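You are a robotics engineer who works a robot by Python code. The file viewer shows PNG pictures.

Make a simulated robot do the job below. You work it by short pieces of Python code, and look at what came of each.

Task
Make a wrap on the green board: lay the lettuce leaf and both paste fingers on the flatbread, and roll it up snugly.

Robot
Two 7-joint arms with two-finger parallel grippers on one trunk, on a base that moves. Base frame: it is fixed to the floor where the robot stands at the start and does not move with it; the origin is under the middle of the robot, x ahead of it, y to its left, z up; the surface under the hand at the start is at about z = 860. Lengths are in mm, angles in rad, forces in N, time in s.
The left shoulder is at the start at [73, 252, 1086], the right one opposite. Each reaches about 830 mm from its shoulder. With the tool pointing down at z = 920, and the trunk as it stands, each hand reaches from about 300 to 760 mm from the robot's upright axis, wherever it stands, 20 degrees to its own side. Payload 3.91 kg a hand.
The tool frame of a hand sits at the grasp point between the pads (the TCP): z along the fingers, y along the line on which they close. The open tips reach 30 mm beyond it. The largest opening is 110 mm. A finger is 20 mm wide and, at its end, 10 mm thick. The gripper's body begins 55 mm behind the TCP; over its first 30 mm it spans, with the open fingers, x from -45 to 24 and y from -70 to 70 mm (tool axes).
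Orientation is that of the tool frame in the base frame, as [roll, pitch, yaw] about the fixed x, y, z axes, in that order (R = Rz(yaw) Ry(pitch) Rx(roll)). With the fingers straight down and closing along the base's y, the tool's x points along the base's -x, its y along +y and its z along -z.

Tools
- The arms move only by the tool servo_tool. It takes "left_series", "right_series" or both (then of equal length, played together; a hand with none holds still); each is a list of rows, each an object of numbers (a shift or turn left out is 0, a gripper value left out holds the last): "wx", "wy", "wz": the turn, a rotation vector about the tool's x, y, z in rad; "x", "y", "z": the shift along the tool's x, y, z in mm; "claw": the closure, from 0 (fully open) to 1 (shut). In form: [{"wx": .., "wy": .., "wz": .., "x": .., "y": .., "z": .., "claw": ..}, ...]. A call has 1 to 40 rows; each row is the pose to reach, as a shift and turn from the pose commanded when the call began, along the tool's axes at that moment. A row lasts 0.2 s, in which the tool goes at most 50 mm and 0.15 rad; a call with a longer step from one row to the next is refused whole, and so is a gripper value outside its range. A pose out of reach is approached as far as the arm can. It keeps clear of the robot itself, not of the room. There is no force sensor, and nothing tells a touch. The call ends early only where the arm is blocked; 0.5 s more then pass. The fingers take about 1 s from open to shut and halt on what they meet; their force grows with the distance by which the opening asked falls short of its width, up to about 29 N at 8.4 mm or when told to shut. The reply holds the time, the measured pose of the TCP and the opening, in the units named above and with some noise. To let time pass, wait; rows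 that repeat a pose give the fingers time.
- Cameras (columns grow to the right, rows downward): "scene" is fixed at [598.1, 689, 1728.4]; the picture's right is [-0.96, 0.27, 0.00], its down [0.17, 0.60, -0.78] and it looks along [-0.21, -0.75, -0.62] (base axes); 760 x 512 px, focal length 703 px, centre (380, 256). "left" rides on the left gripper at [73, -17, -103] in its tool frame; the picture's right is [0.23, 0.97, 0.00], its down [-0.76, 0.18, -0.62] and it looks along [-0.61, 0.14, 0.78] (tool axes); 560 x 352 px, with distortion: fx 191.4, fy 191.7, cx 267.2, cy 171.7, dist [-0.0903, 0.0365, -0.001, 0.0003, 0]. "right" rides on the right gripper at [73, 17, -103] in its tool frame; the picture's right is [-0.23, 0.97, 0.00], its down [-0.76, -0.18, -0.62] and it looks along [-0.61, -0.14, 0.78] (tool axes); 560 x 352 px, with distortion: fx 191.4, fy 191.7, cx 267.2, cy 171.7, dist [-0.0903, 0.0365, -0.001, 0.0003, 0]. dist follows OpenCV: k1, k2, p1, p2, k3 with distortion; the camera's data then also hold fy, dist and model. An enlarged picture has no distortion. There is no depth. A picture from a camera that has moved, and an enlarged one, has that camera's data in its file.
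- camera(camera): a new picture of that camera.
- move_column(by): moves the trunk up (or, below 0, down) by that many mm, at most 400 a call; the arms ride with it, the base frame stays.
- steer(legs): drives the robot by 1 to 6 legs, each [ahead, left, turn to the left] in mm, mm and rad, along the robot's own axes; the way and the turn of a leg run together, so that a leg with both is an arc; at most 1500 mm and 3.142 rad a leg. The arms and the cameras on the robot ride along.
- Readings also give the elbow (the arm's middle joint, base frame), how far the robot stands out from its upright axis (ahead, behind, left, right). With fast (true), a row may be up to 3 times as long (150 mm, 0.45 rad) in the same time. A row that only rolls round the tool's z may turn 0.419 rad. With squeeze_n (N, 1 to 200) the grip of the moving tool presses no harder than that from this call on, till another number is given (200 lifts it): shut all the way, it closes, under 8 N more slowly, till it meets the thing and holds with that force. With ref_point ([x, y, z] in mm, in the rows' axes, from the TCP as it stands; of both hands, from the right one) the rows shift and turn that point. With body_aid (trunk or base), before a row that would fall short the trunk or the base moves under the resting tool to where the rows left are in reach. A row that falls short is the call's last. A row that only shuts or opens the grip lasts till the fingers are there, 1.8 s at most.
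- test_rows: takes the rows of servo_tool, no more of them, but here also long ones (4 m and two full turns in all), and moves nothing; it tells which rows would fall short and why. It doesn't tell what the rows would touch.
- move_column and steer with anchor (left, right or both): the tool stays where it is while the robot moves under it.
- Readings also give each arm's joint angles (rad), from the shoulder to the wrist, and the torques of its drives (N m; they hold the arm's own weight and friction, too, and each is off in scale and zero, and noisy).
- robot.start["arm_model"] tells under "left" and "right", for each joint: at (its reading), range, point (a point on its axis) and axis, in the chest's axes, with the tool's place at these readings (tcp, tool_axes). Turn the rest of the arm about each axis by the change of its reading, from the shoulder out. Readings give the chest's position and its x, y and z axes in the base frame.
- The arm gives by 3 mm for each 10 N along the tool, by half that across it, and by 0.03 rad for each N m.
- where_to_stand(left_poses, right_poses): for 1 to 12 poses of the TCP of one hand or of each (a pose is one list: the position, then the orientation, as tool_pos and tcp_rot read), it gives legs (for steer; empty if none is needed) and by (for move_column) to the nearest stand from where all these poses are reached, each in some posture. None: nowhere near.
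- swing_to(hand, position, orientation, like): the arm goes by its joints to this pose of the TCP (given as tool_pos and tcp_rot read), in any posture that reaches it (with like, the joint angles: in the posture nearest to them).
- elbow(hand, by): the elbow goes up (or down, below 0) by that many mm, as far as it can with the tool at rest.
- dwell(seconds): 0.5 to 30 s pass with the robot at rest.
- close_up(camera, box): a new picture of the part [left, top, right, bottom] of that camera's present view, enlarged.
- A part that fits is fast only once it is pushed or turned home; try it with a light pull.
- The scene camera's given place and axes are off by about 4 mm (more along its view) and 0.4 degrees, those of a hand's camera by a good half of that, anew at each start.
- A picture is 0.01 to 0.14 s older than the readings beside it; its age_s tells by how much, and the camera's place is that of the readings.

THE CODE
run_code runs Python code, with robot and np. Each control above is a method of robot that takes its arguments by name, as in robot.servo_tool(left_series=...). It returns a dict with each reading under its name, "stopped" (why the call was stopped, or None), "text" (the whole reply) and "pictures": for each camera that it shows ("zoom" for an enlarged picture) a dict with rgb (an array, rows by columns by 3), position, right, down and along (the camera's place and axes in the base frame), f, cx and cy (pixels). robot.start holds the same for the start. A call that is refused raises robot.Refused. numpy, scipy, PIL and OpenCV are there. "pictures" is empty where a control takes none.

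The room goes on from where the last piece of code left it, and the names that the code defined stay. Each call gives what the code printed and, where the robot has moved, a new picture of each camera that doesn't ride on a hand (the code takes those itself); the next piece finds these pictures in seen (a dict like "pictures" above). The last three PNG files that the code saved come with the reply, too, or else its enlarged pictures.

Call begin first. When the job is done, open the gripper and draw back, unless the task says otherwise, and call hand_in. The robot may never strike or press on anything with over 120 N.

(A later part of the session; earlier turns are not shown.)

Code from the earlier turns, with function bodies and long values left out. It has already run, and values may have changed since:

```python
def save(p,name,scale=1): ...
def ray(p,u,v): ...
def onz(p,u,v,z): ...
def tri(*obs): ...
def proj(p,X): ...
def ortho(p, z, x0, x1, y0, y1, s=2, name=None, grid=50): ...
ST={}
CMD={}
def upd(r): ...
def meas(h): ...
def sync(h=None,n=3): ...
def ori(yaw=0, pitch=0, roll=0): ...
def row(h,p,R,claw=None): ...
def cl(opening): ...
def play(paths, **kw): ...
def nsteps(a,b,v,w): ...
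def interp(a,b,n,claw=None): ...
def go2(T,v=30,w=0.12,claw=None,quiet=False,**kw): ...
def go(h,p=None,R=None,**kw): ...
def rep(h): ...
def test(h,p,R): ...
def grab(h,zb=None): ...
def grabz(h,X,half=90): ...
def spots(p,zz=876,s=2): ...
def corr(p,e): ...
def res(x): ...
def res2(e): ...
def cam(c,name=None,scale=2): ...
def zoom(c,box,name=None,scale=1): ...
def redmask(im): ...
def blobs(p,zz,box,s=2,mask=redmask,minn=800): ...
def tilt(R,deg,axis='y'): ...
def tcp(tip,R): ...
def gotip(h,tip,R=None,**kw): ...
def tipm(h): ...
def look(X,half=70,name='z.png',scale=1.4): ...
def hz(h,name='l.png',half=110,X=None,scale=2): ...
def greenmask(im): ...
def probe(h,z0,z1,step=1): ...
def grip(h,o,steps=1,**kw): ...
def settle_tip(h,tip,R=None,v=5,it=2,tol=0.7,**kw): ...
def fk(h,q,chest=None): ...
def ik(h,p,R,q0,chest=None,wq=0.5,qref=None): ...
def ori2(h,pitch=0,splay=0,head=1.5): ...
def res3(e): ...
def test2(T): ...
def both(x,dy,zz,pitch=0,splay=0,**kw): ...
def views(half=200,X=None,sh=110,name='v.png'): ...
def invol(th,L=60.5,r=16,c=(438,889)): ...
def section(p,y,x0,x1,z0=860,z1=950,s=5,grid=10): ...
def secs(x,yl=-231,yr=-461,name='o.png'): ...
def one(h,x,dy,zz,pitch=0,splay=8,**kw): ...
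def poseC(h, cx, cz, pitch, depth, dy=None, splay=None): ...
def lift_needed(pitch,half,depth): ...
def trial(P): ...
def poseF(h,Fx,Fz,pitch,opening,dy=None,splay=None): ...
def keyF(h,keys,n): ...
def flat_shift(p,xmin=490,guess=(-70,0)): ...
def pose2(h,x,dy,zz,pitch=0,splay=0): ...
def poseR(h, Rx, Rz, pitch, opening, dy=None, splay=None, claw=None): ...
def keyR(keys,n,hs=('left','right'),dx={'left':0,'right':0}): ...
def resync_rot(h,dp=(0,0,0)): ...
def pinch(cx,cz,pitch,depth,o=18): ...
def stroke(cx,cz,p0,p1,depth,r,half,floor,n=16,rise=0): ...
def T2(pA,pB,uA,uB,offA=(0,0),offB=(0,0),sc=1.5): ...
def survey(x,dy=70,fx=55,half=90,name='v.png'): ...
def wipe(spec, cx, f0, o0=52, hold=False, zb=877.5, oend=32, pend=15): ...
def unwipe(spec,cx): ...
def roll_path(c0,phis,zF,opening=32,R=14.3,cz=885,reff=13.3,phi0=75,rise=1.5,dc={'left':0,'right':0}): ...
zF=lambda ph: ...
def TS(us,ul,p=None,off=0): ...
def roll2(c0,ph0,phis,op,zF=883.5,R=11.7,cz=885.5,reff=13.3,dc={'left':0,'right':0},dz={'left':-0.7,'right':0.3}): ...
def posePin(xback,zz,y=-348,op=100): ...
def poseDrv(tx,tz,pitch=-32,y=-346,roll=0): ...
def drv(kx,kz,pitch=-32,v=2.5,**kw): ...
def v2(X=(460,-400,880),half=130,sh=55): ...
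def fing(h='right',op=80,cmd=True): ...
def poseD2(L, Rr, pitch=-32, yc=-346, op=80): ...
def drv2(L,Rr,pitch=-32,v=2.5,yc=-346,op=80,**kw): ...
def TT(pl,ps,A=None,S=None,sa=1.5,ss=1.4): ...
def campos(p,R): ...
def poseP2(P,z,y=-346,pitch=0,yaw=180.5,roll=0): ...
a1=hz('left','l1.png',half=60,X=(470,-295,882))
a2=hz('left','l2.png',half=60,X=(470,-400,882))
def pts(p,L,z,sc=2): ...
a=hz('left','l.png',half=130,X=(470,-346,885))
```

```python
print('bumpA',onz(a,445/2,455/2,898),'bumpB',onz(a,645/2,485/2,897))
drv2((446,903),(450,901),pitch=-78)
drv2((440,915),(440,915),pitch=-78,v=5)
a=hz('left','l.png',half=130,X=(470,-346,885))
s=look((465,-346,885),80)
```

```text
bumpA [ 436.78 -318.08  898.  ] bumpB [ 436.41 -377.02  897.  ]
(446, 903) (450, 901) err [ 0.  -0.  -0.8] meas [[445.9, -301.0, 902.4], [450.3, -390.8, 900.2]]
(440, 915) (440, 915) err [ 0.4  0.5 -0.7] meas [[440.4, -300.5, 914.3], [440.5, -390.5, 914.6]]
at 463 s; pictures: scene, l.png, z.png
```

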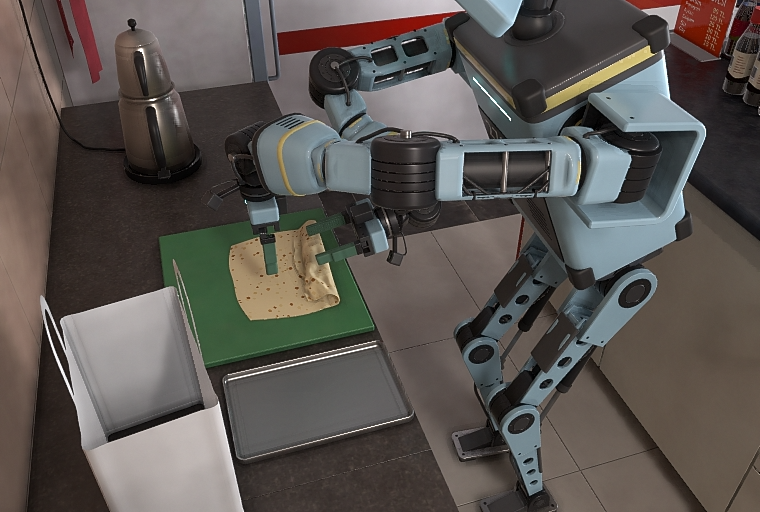

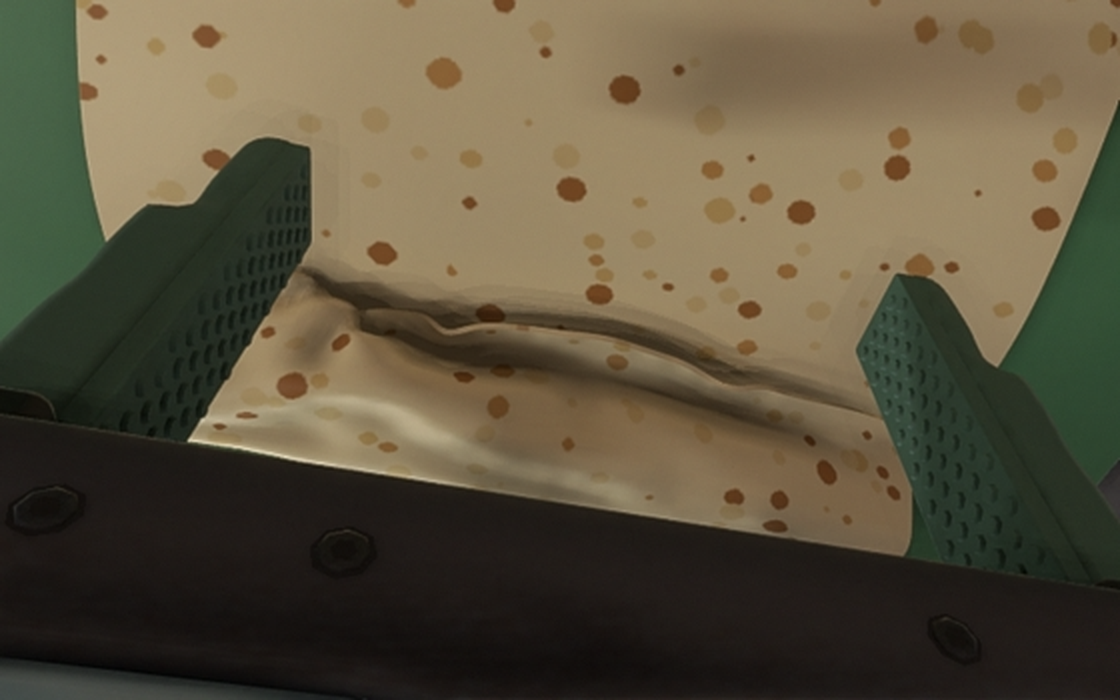

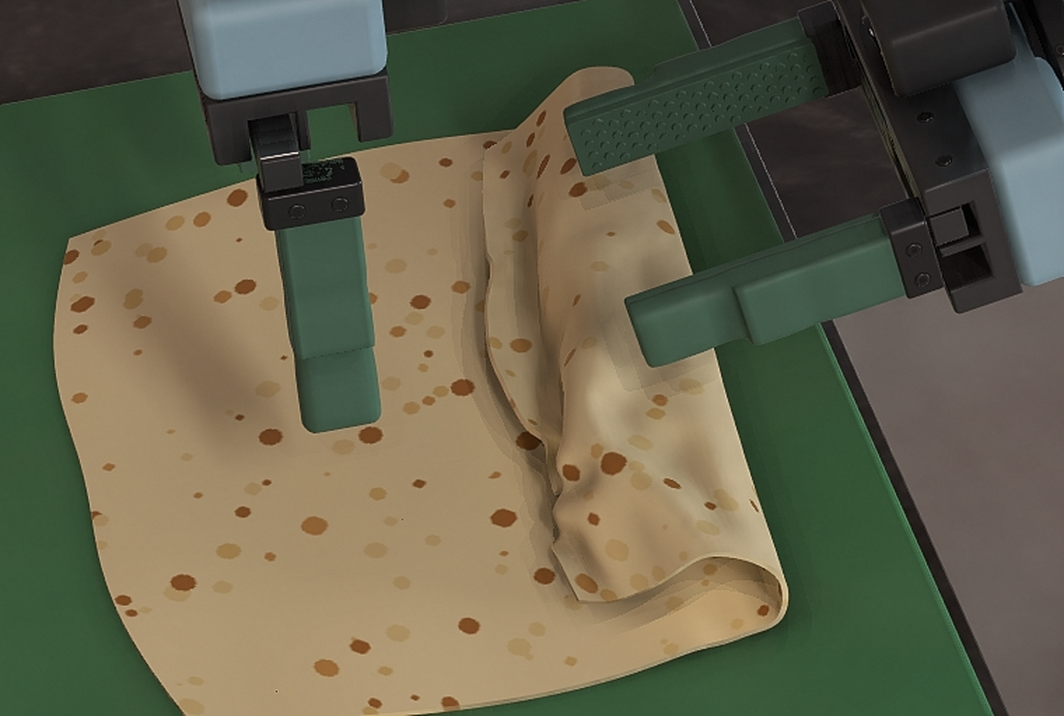

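```python
for n,pl,ps in [('tailspot',(617,361),(520,345)),('tailR',(773,416),(520,236)),('L1',(341,341),(571,472)),('L2',(292,385),(613,463)),('f1',(497,407),(570,356)),('f2',(568,444),(577,300)),('L3',(268,332),(593,519)),('kink',(447,335),(543,440)),('edge',(622,345),(488,345)),('flat',(599,293),(462,387))]:
    print(n,TT(pl,ps,sa=2))
print('edge',pts(a,[(305,275),(355,310),(400,310),(447,335),(520,325),(620,343),(730,387),(870,415)],881))
print('back',[onz(s,u/1.4,v/1.4,888).round(0) for u,v in [(787,595),(745,470),(690,270),(655,160)]])
```

```text
tailspot (array([ 467. , -361.4,  880.7]), [0.2, 0.2])
tailR (array([ 456.9, -412.8,  880.3]), [0.5, 0.5])
L1 (array([ 466.5, -286.9,  893.4]), [0.1, 0.1])
L2 (array([ 456.3, -277. ,  902.3]), [0.2, 0.2])
f1 (array([ 457.6, -329.9,  898.8]), [0.1, 0.1])
f2 (array([ 451. , -350.9,  901.6]), [0.1, 0.1])
L3 (array([ 464.2, -267.8,  891.9]), [0.1, 0.1])
kink (array([ 469.2, -312.9,  885.2]), [0.6, 0.6])
edge (array([ 475.9, -360.6,  884. ]), [0.8, 0.8])
flat (array([ 486. , -351.8,  877. ]), [0.1, 0.1])
edge [[477.0, -274.0], [468.0, -287.0], [471.0, -299.0], [465.0, -313.0], [473.0, -332.0], [473.0, -361.0], [465.0, -396.0], [464.0, -442.0]]
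back [array([ 420., -227.,  888.]), array([ 419., -280.,  888.]), array([ 414., -372.,  888.]), array([ 413., -427.,  888.])]
at 463 s; pictures: none, as the robot has not moved
```

```python
drv2((425,918),(425,918),pitch=-78,v=8,op=110,claw=cl(110),squeeze_n=30)
go('left',*poseP2(464,912,y=-359),v=10,claw=cl(40),quiet=True)
go('left',*poseP2(464,890,y=-359),v=5,quiet=True)
go('left',*poseP2(465,876.2,y=-359),v=2.5,quiet=True)
print(tipm('left'), meas('left')[0]-CMD['left'][0])
a0=hz('left','l0.png',half=200,X=(470,-350,885))
go('left',*poseP2(479,876.2,y=-359),v=2,quiet=True)
print(tipm('left'), meas('left')[0]-CMD['left'][0])
a=hz('left','l.png',half=200,X=(470,-350,885))
s=look((465,-346,885),80)
```

```text
(425, 918) (425, 918) err [ 0.3  0.  -0.4] meas [[425.3, -286.0, 917.5], [425.4, -406.0, 917.9]]
[ 475.13 -358.32  876.1 ] [ 0.1  0.7 -0.1]
[ 490.03 -358.22  876.7 ] [1.  0.8 0.5]
at 471 s; pictures: scene, l0.png, l.png, z.png
```

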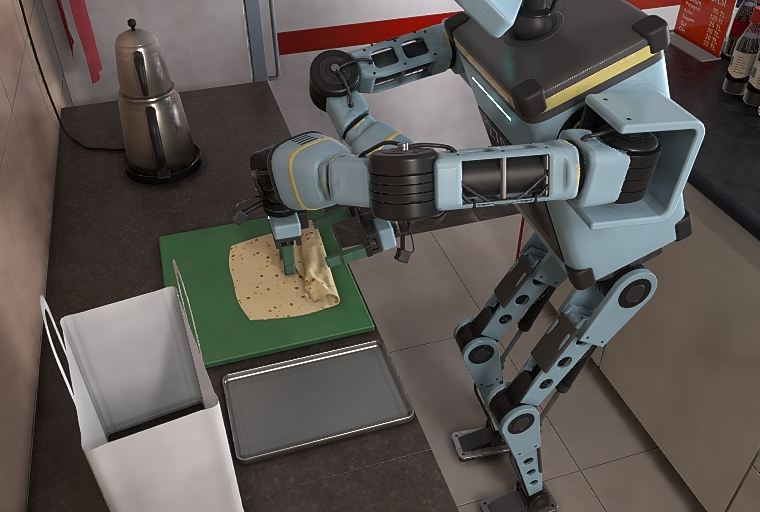

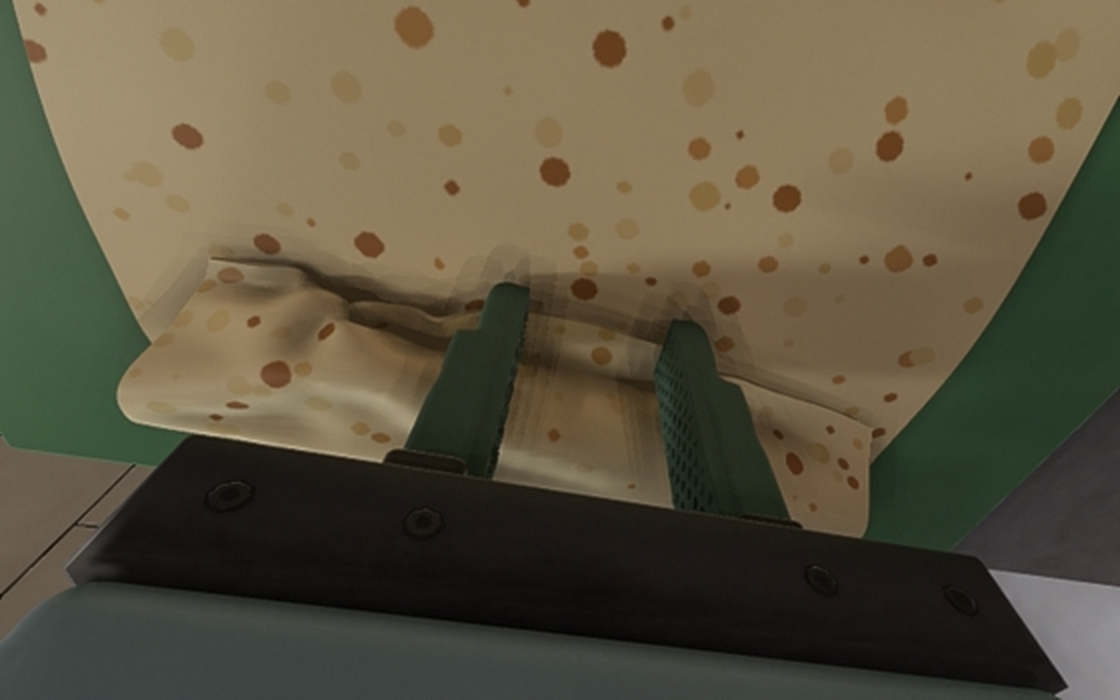

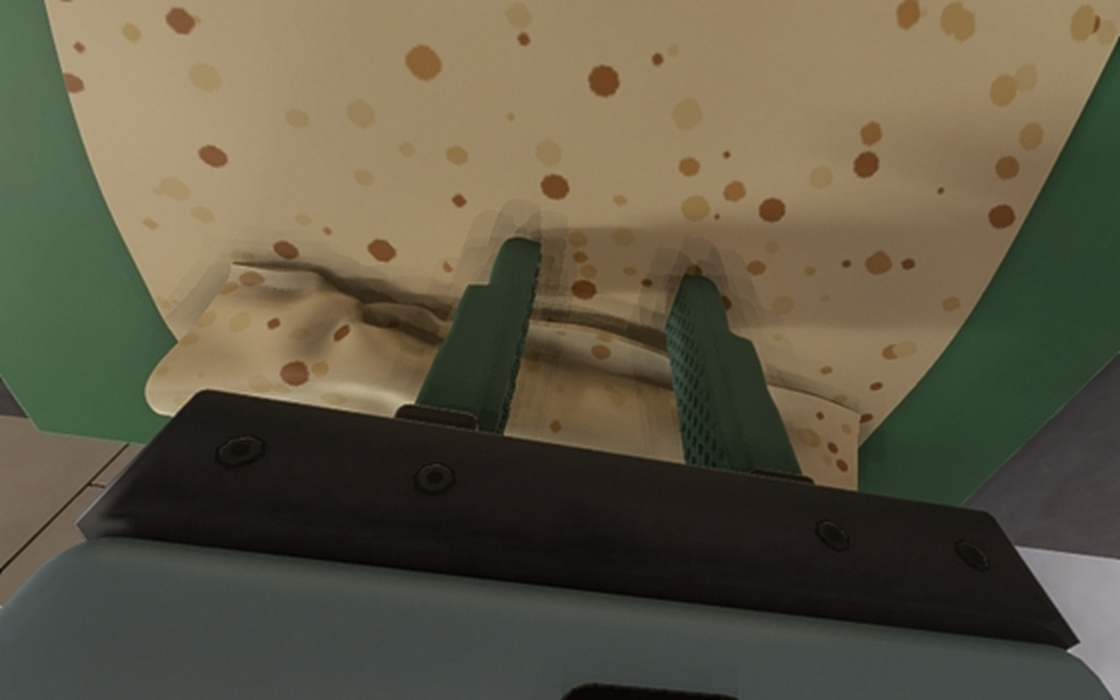

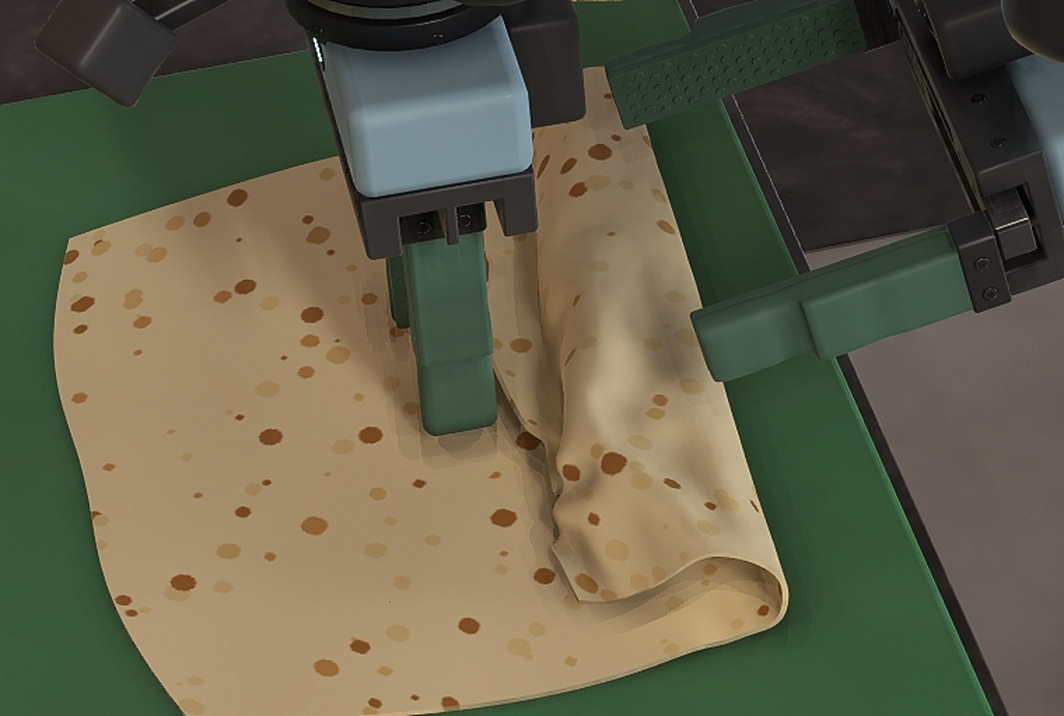

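```python
def poseP2(P,z,y=-346,pitch=0,yaw=180.5,roll=0):
    # P,z: rear lower corner of the fingertips
    R=ori(yaw,pitch,roll)
    return np.array([P,y,z])-R@np.array([-10,0,30.]),R
def pin2(P,z,y=-346,pitch=0,v=2,yaw=180.5,roll=0,show=True,**kw):
    go('left',*poseP2(P,z,y,pitch,yaw,roll),v=v,w=0.04,quiet=True,**kw)
    if show: print('pin',(P,z),'err',(meas('left')[0]-CMD['left'][0]).round(1),ST['left_joint torques'][:6])
pin2(481,892,-359,0,v=4,show=False)
pin2(463,893,-359,-5,v=5)
pin2(463,878,-359,-5,v=3)
pin2(463,874.2,-359,-5,v=1.5)
pin2(471,874.2,-359,-5,v=1.5)
a=hz('left','l.png',half=200,X=(470,-350,885))
s=look((465,-346,885),80)
```

```text
pin (463, 893) err [1.6 0.9 0.2] [19.65, 0.8, 8.99, -1.64, -0.06, -0.21]
pin (463, 878) err [-0.   1.6 -0.4] [19.3, -0.43, 8.68, -1.7, -0.27, -0.01]
pin (463, 874.2) err [0.8 0.4 1.3] [17.63, -0.61, 6.93, -1.1, -0.15, 0.0]
pin (471, 874.2) err [-0.1  1.6  0.5] [18.24, -0.73, 7.52, -2.57, -0.36, 0.09]
at 477 s; pictures: scene, l.png, z.png
```

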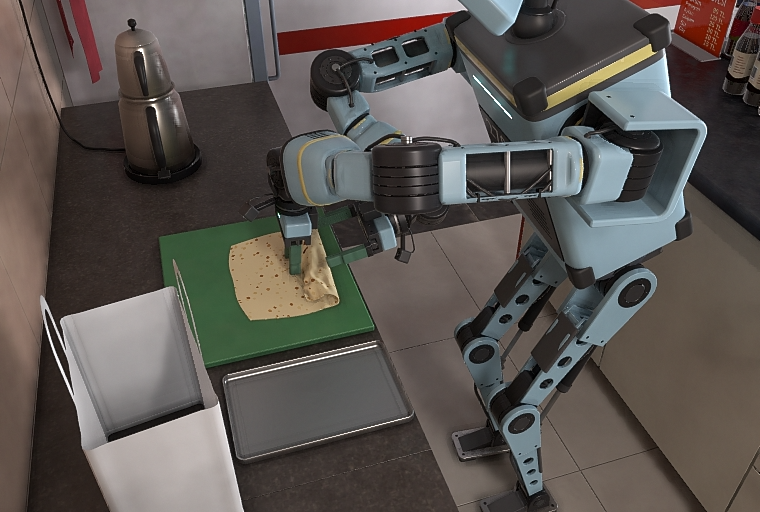

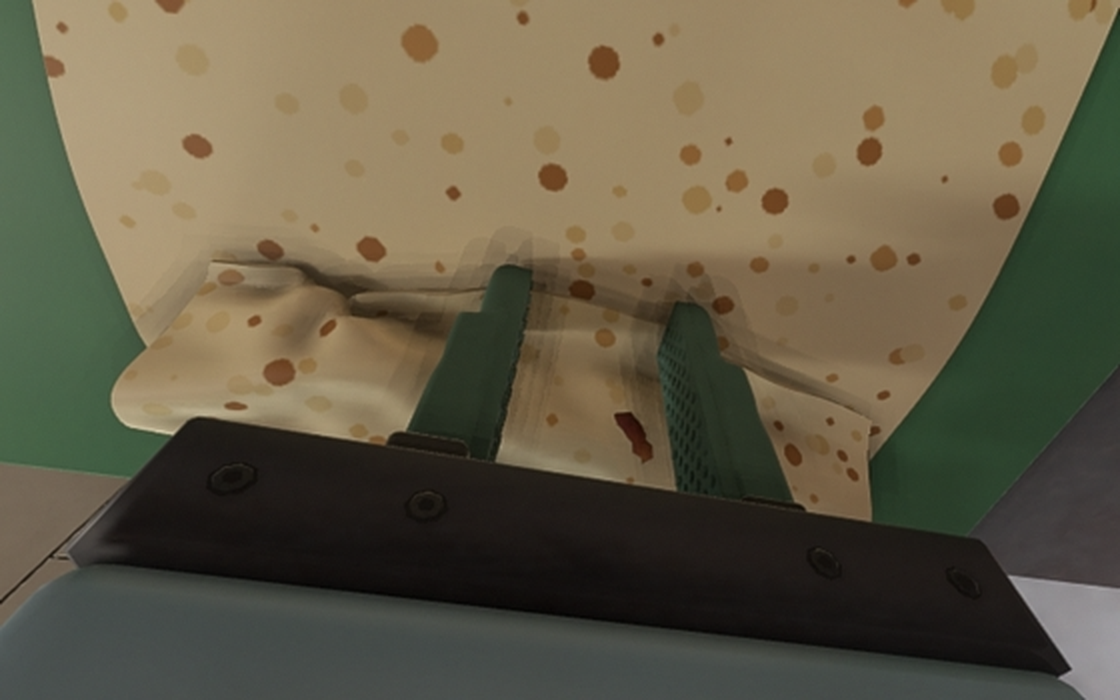

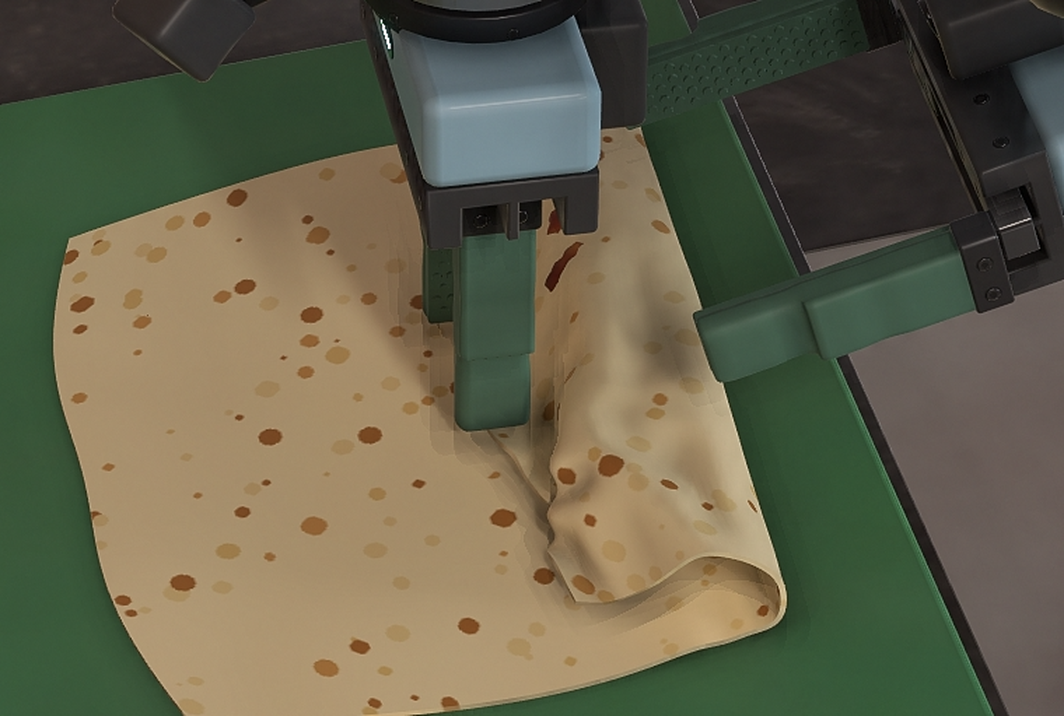

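```python
pin2(479,874.0,-359,-5,v=1.5)
a=hz('left','l.png',half=200,X=(470,-350,885))
s=look((465,-346,885),80)
b=hz('right','r.png',half=200,X=(420,-346,890))
```

```text
pin (479, 874.0) err [0.1 0.3 1.4] [17.95, -0.11, 7.52, -1.83, -0.24, 0.11]
at 479 s; pictures: scene, l.png, z.png, r.png
```

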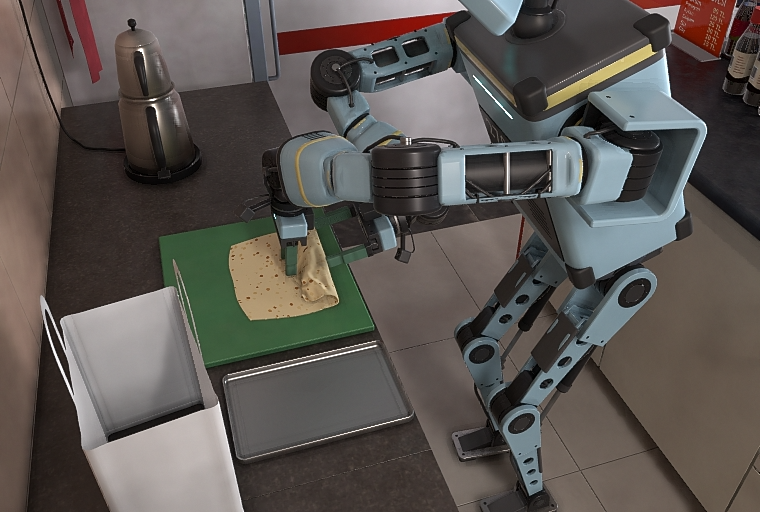

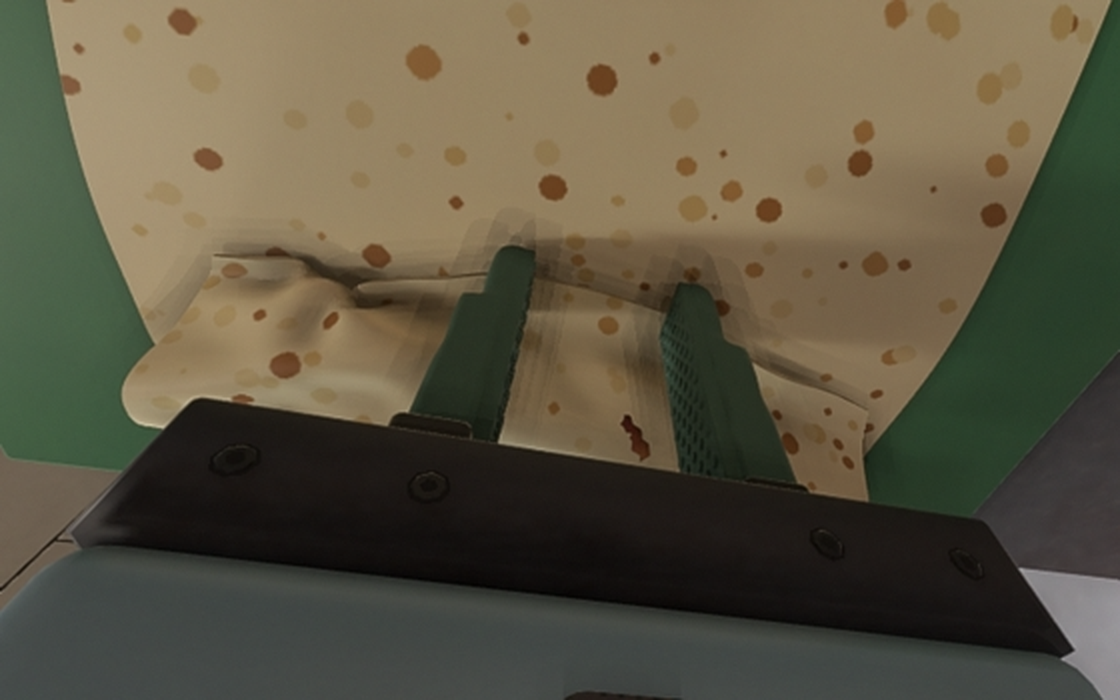

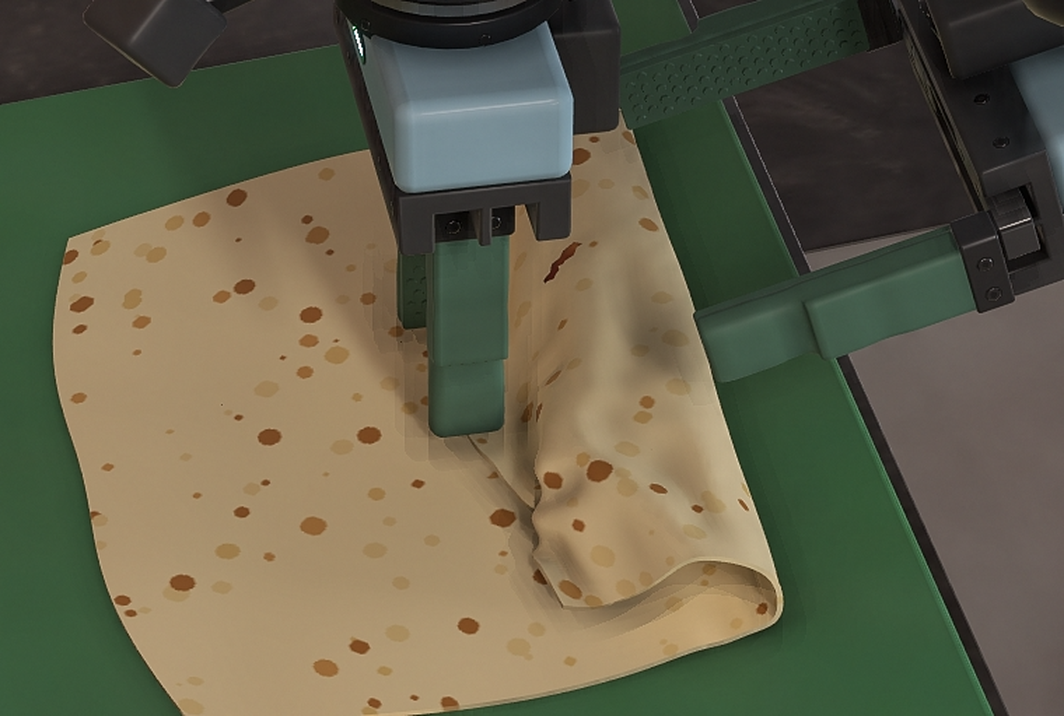

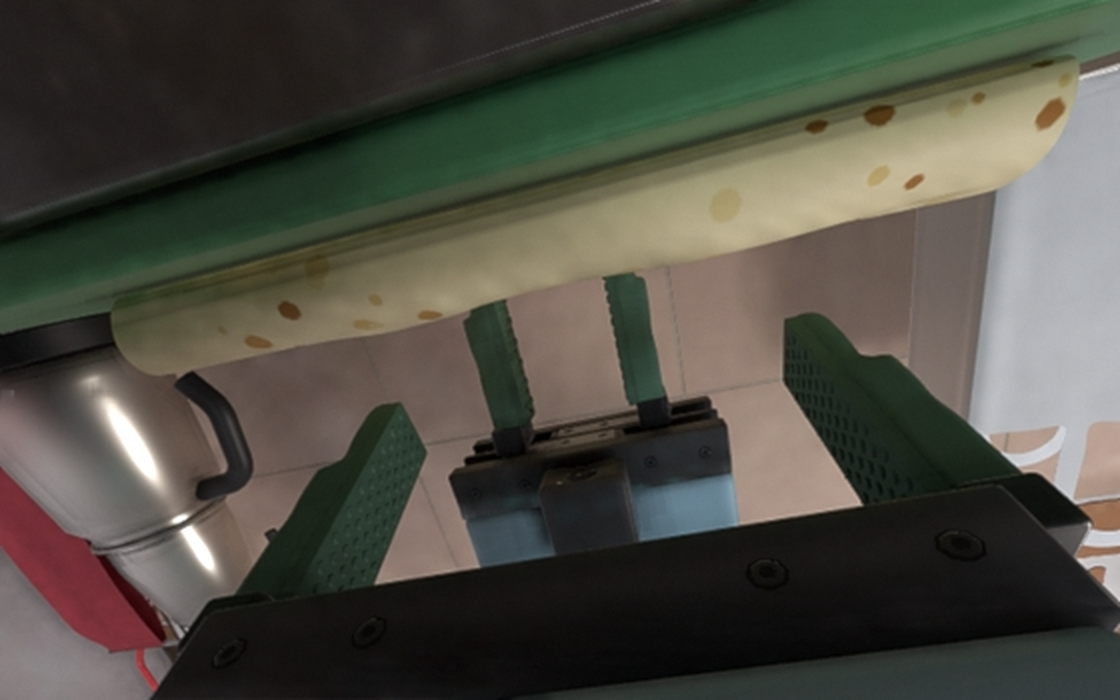

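```python
pin2(486,874.0,-359,-5,v=1.5)
pin2(487,882,-359,-5,v=2,show=False)
pin2(505,915,-346,0,v=6,show=False,claw=cl(110))
a=hz('left','l.png',half=140,X=(480,-346,885))
s=look((465,-346,885),80)
```

```text
pin (486, 874.0) err [ 1.  -0.5  0.9] [18.63, 0.22, 7.51, -2.42, -0.41, 0.09]
at 484 s; pictures: scene, l.png, z.png
```

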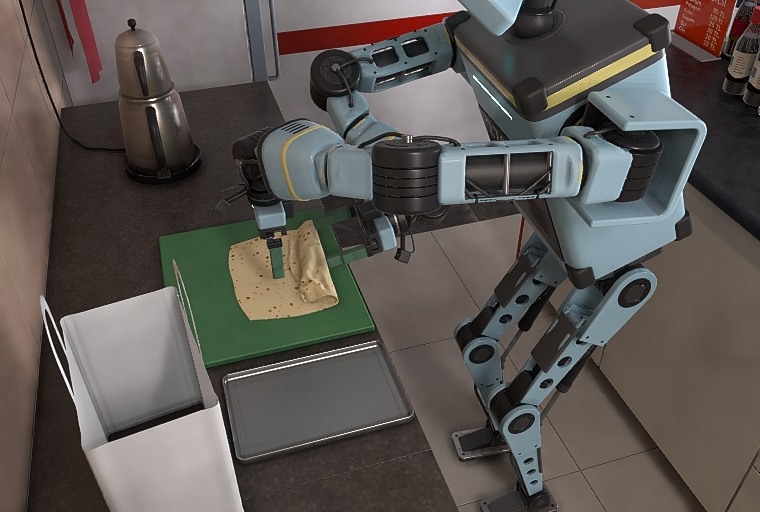

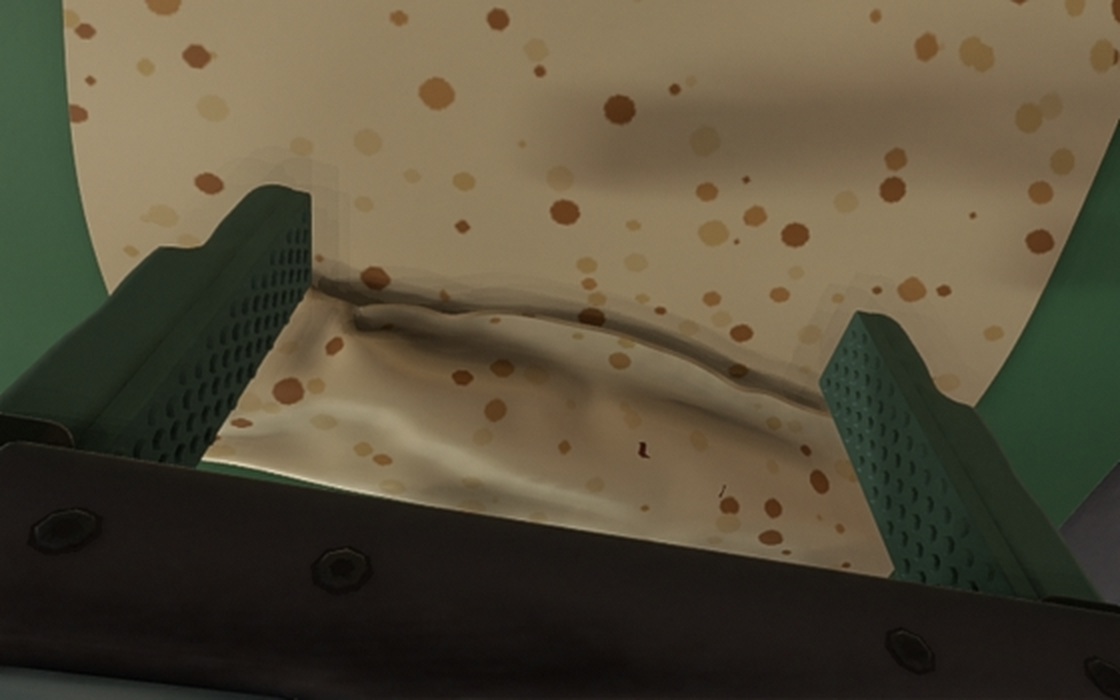

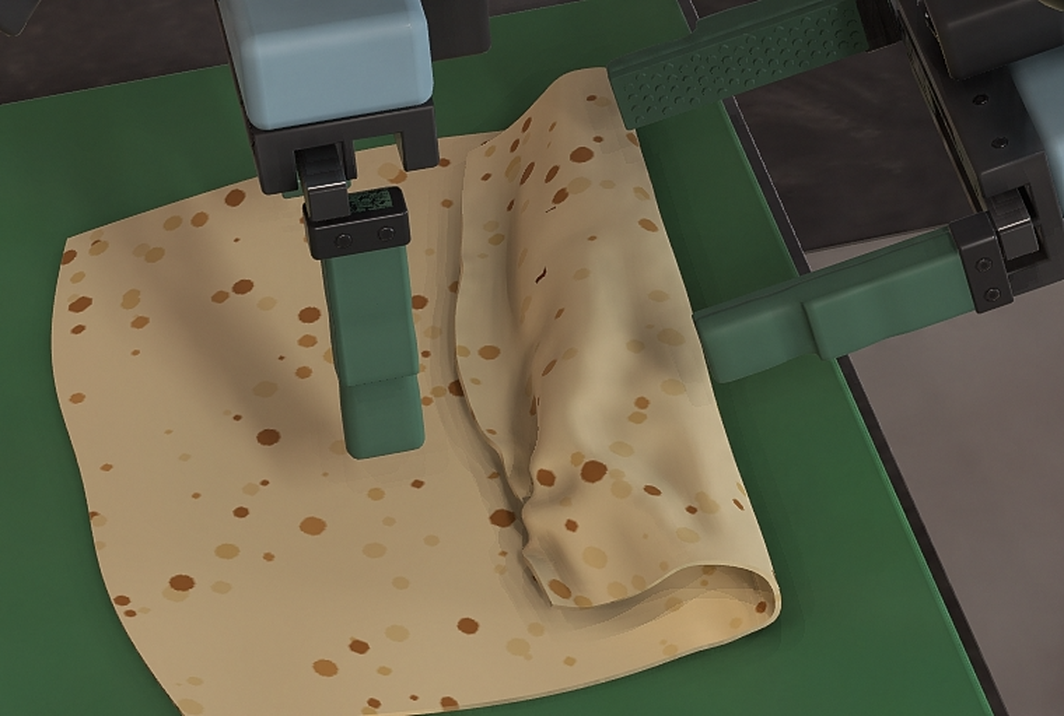

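```python
for n,pl,ps in [('bumpB',(643,450),(541,275)),('bumpB2',(722,491),(550,209)),('tailspot',(620,360),(489,352)),('L1',(335,345),(546,477)),('L2',(289,390),(594,471)),('f1',(495,410),(550,367)),('f2',(564,447),(559,313)),('v',(463,377),(534,406)),('R1',(729,505),(559,196)),('R2',(820,481),(527,172))]:
    print(n,TT(pl,ps,sa=2))
print('edge',pts(a,[(315,287),(355,310),(400,305),(447,313),(520,313),(620,334),(730,377),(820,410)],880))
print('back',[onz(s,u/1.4,v/1.4,888).round(0) for u,v in [(780,600),(735,470),(680,270),(645,170)]])
```

```text
bumpB (array([ 457.6, -374.1,  894. ]), [0.4, 0.4])
bumpB2 (array([ 449.4, -400.5,  896.9]), [0.3, 0.3])
tailspot (array([ 476.2, -363.1,  878.4]), [0.3, 0.3])
L1 (array([ 473.7, -287.6,  892.3]), [0.6, 0.6])
L2 (array([ 461.9, -278. ,  899.3]), [0.7, 0.7])
f1 (array([ 463.7, -330.7,  895.1]), [0.5, 0.5])
f2 (array([ 456.7, -351.3,  897.3]), [0.4, 0.4])
v (array([ 470.3, -320.6,  891. ]), [0.1, 0.1])
R1 (array([ 445.9, -403.6,  898.7]), [0.3, 0.3])
R2 (array([ 450.5, -434.1,  886.4]), [0.4, 0.4])
edge [[483.0, -279.0], [478.0, -289.0], [482.0, -301.0], [482.0, -313.0], [487.0, -333.0], [486.0, -360.0], [479.0, -395.0], [473.0, -426.0]]
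back [array([ 422., -226.,  888.]), array([ 422., -281.,  888.]), array([ 417., -373.,  888.]), array([ 416., -423.,  888.])]
at 484 s; pictures: none, as the robot has not moved
```

```python
drv2((400,920),(400,920),pitch=-78,v=8,op=110)
pin2(464,915,-346,-3,v=8,show=False,claw=cl(82))
pin2(464,898,-346,-3,v=4)
pin2(463.5,885,-346,-3,v=2)
pin2(463,875,-346,-3,v=1.5)
a=hz('left','l.png',half=200,X=(470,-346,885))
s=look((455,-346,885),80)
```

```text
(400, 920) (400, 920) err [ 1.4 -0.2 -1.8] meas [[401.6, -286.3, 918.2], [401.4, -406.3, 918.6]]
pin (464, 898) err [0.8 0.2 0.5] [18.62, -0.4, 8.14, -2.23, -0.16, -0.01]
pin (463.5, 885) err [ 0.3 -0.2  1. ] [19.48, 0.34, 8.22, -1.46, -0.21, -0.01]
pin (463, 875) err [2.6 1.7 0.8] [18.33, 0.23, 7.75, -1.51, -0.11, -0.01]
at 491 s; pictures: scene, l.png, z.png
```

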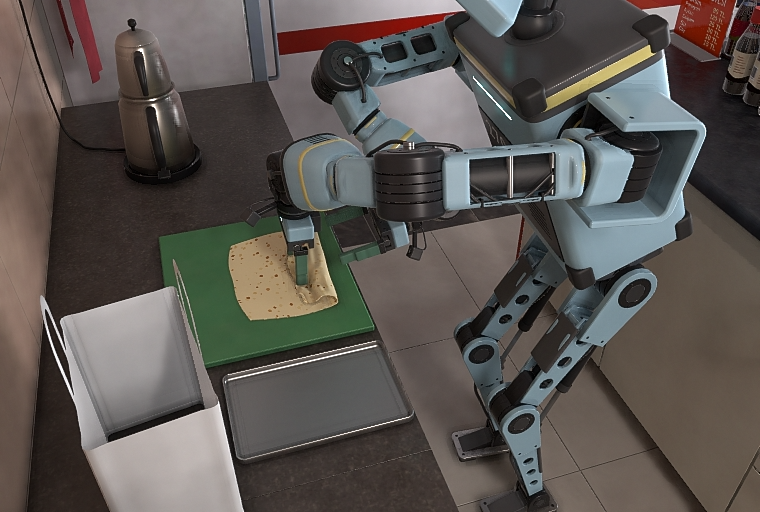

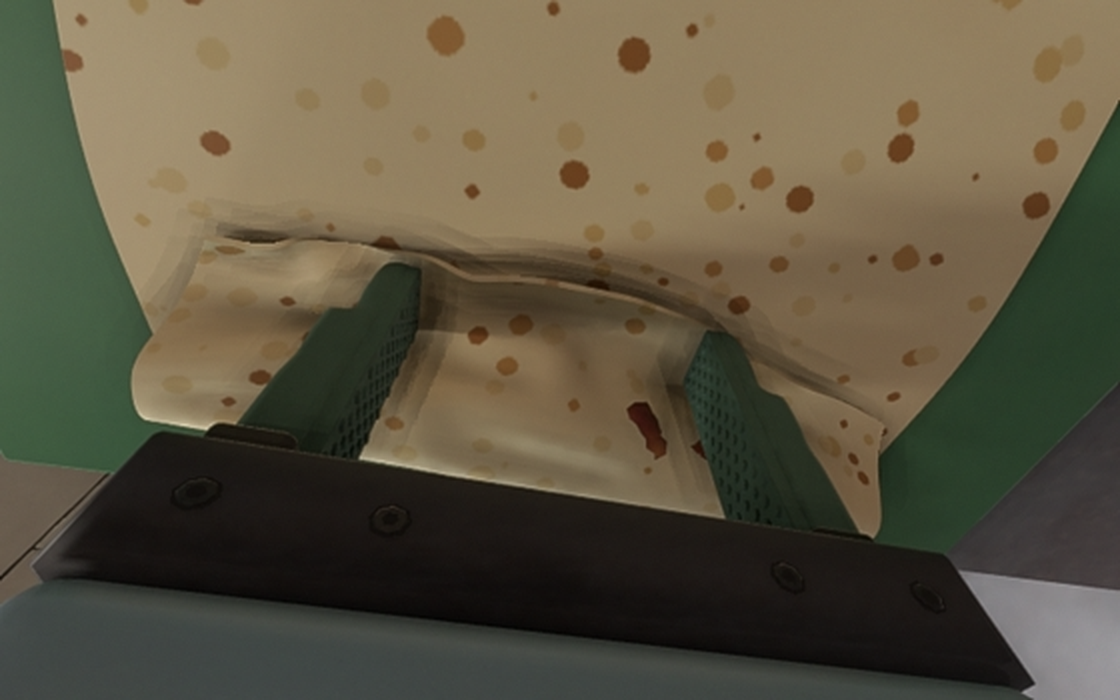

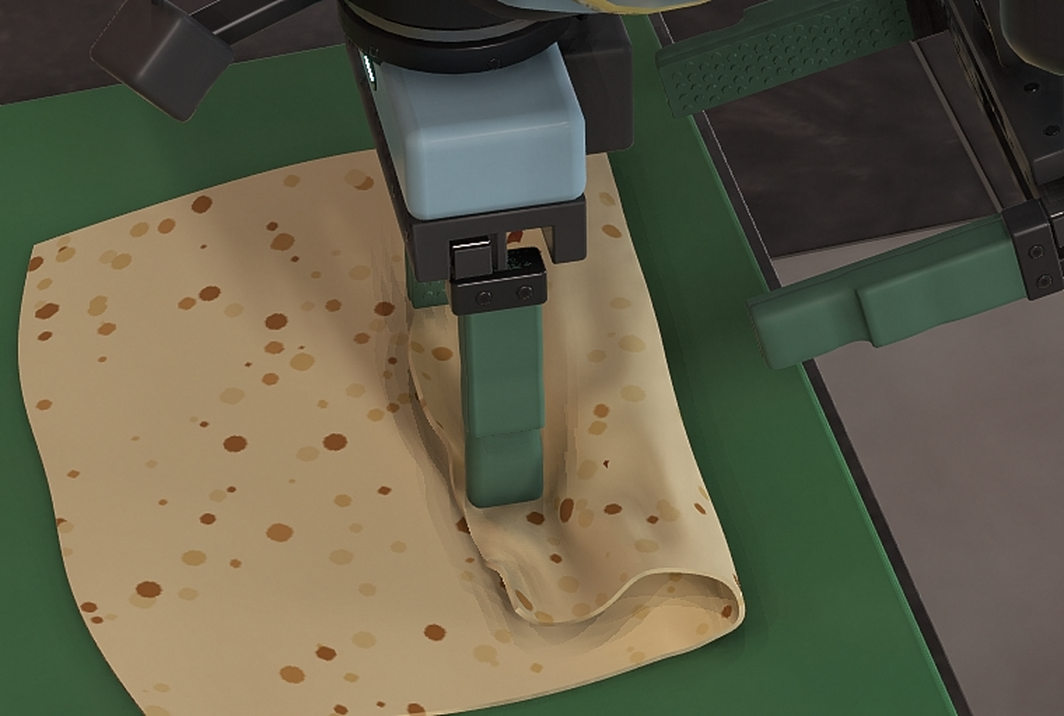

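```python
pin2(463,874.3,-346,-3,v=1.5)
pin2(456,874.3,-346,-3,v=1.5)
pin2(449,874.5,-346,-3,v=1.5)
a=hz('left','l.png',half=200,X=(460,-346,885))
s=look((455,-346,885),80)
```

```text
pin (463, 874.3) err [1.4 0.6 2.2] [18.95, 0.18, 6.63, -1.32, -0.25, 0.1]
pin (456, 874.3) err [1.  2.3 0.3] [17.68, 0.44, 6.6, -0.74, 0.03, -0.39]
pin (449, 874.5) err [0.3 1.5 1.5] [18.12, 0.19, 8.06, -0.81, 0.07, -0.13]
at 495 s; pictures: scene, l.png, z.png
```

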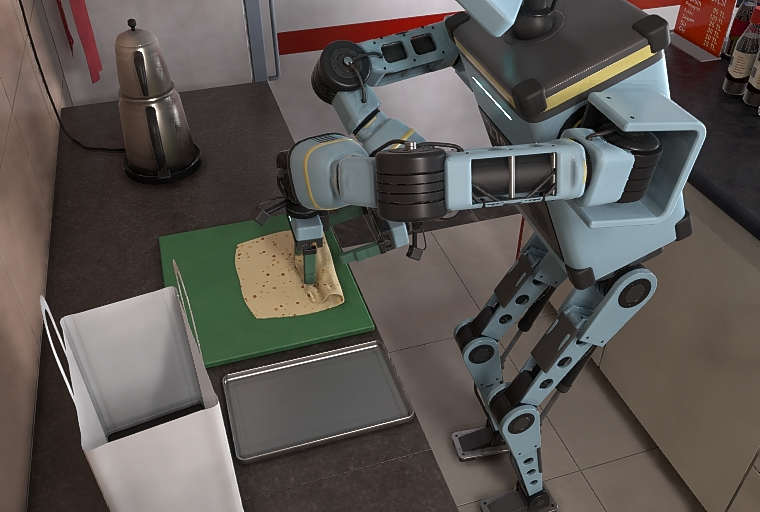

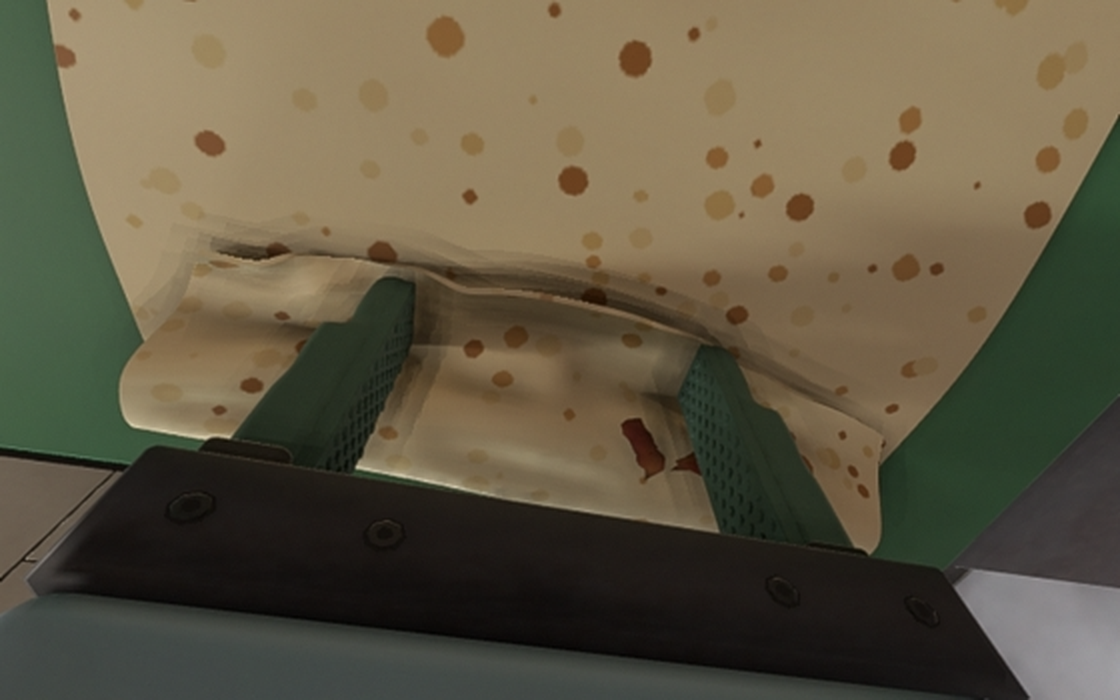

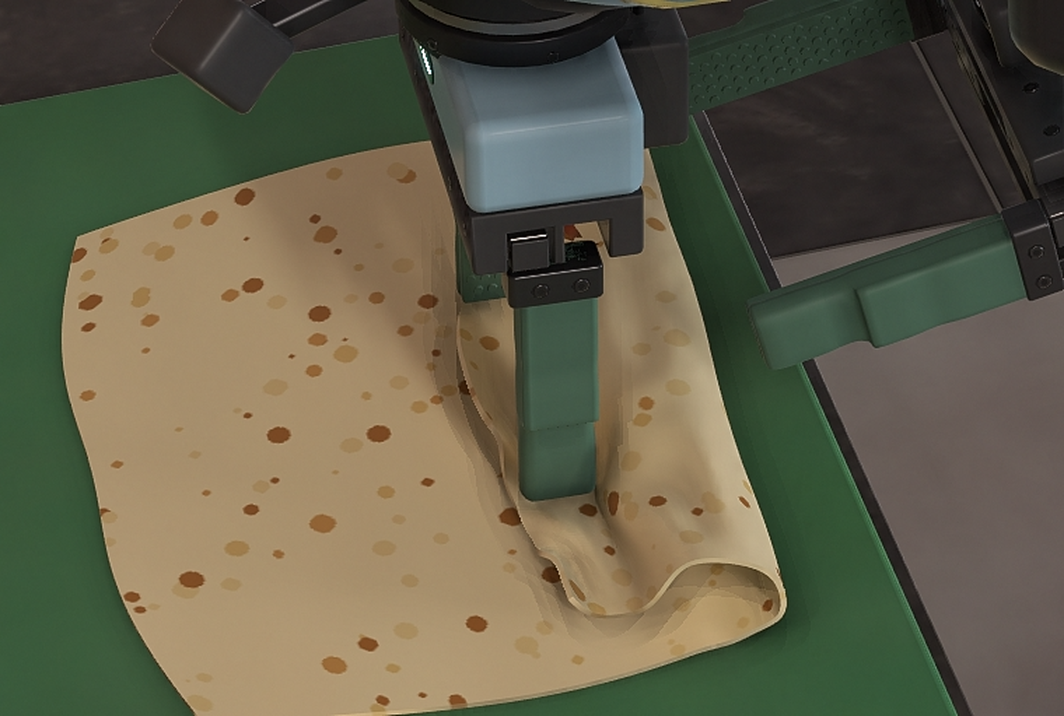

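```python
pin2(452,882,-346,-3,v=2,show=False)
pin2(480,920,-346,0,v=6,show=False,claw=cl(110))
a=hz('left','l.png',half=160,X=(460,-346,885))
s=look((450,-346,885),80)
def poseT(xb,zr,zf,y,op):
    w=op+10; pt=np.degrees(np.arcsin((zr-zf)/w))
    R=ori2('left',pt,0,0.5); return tcp((xb+5+w/2,y,(zr+zf)/2),R),R
def tand(xb,zr,zf,y,op,v=2,show=True,**kw):
    go('left',*poseT(xb,zr,zf,y,op),v=v,w=0.09,claw=cl(op),quiet=True,**kw)
    if show: print('tand',(xb,zr,zf,op),'err',(meas('left')[0]-CMD['left'][0]).round(1),ST['left_joint torques'][:6])
print(test2({'left':poseT(448,876,874,-390,50)}))
```

```text
every row is in reach
at 498 s; pictures: scene, l.png, z.png
```

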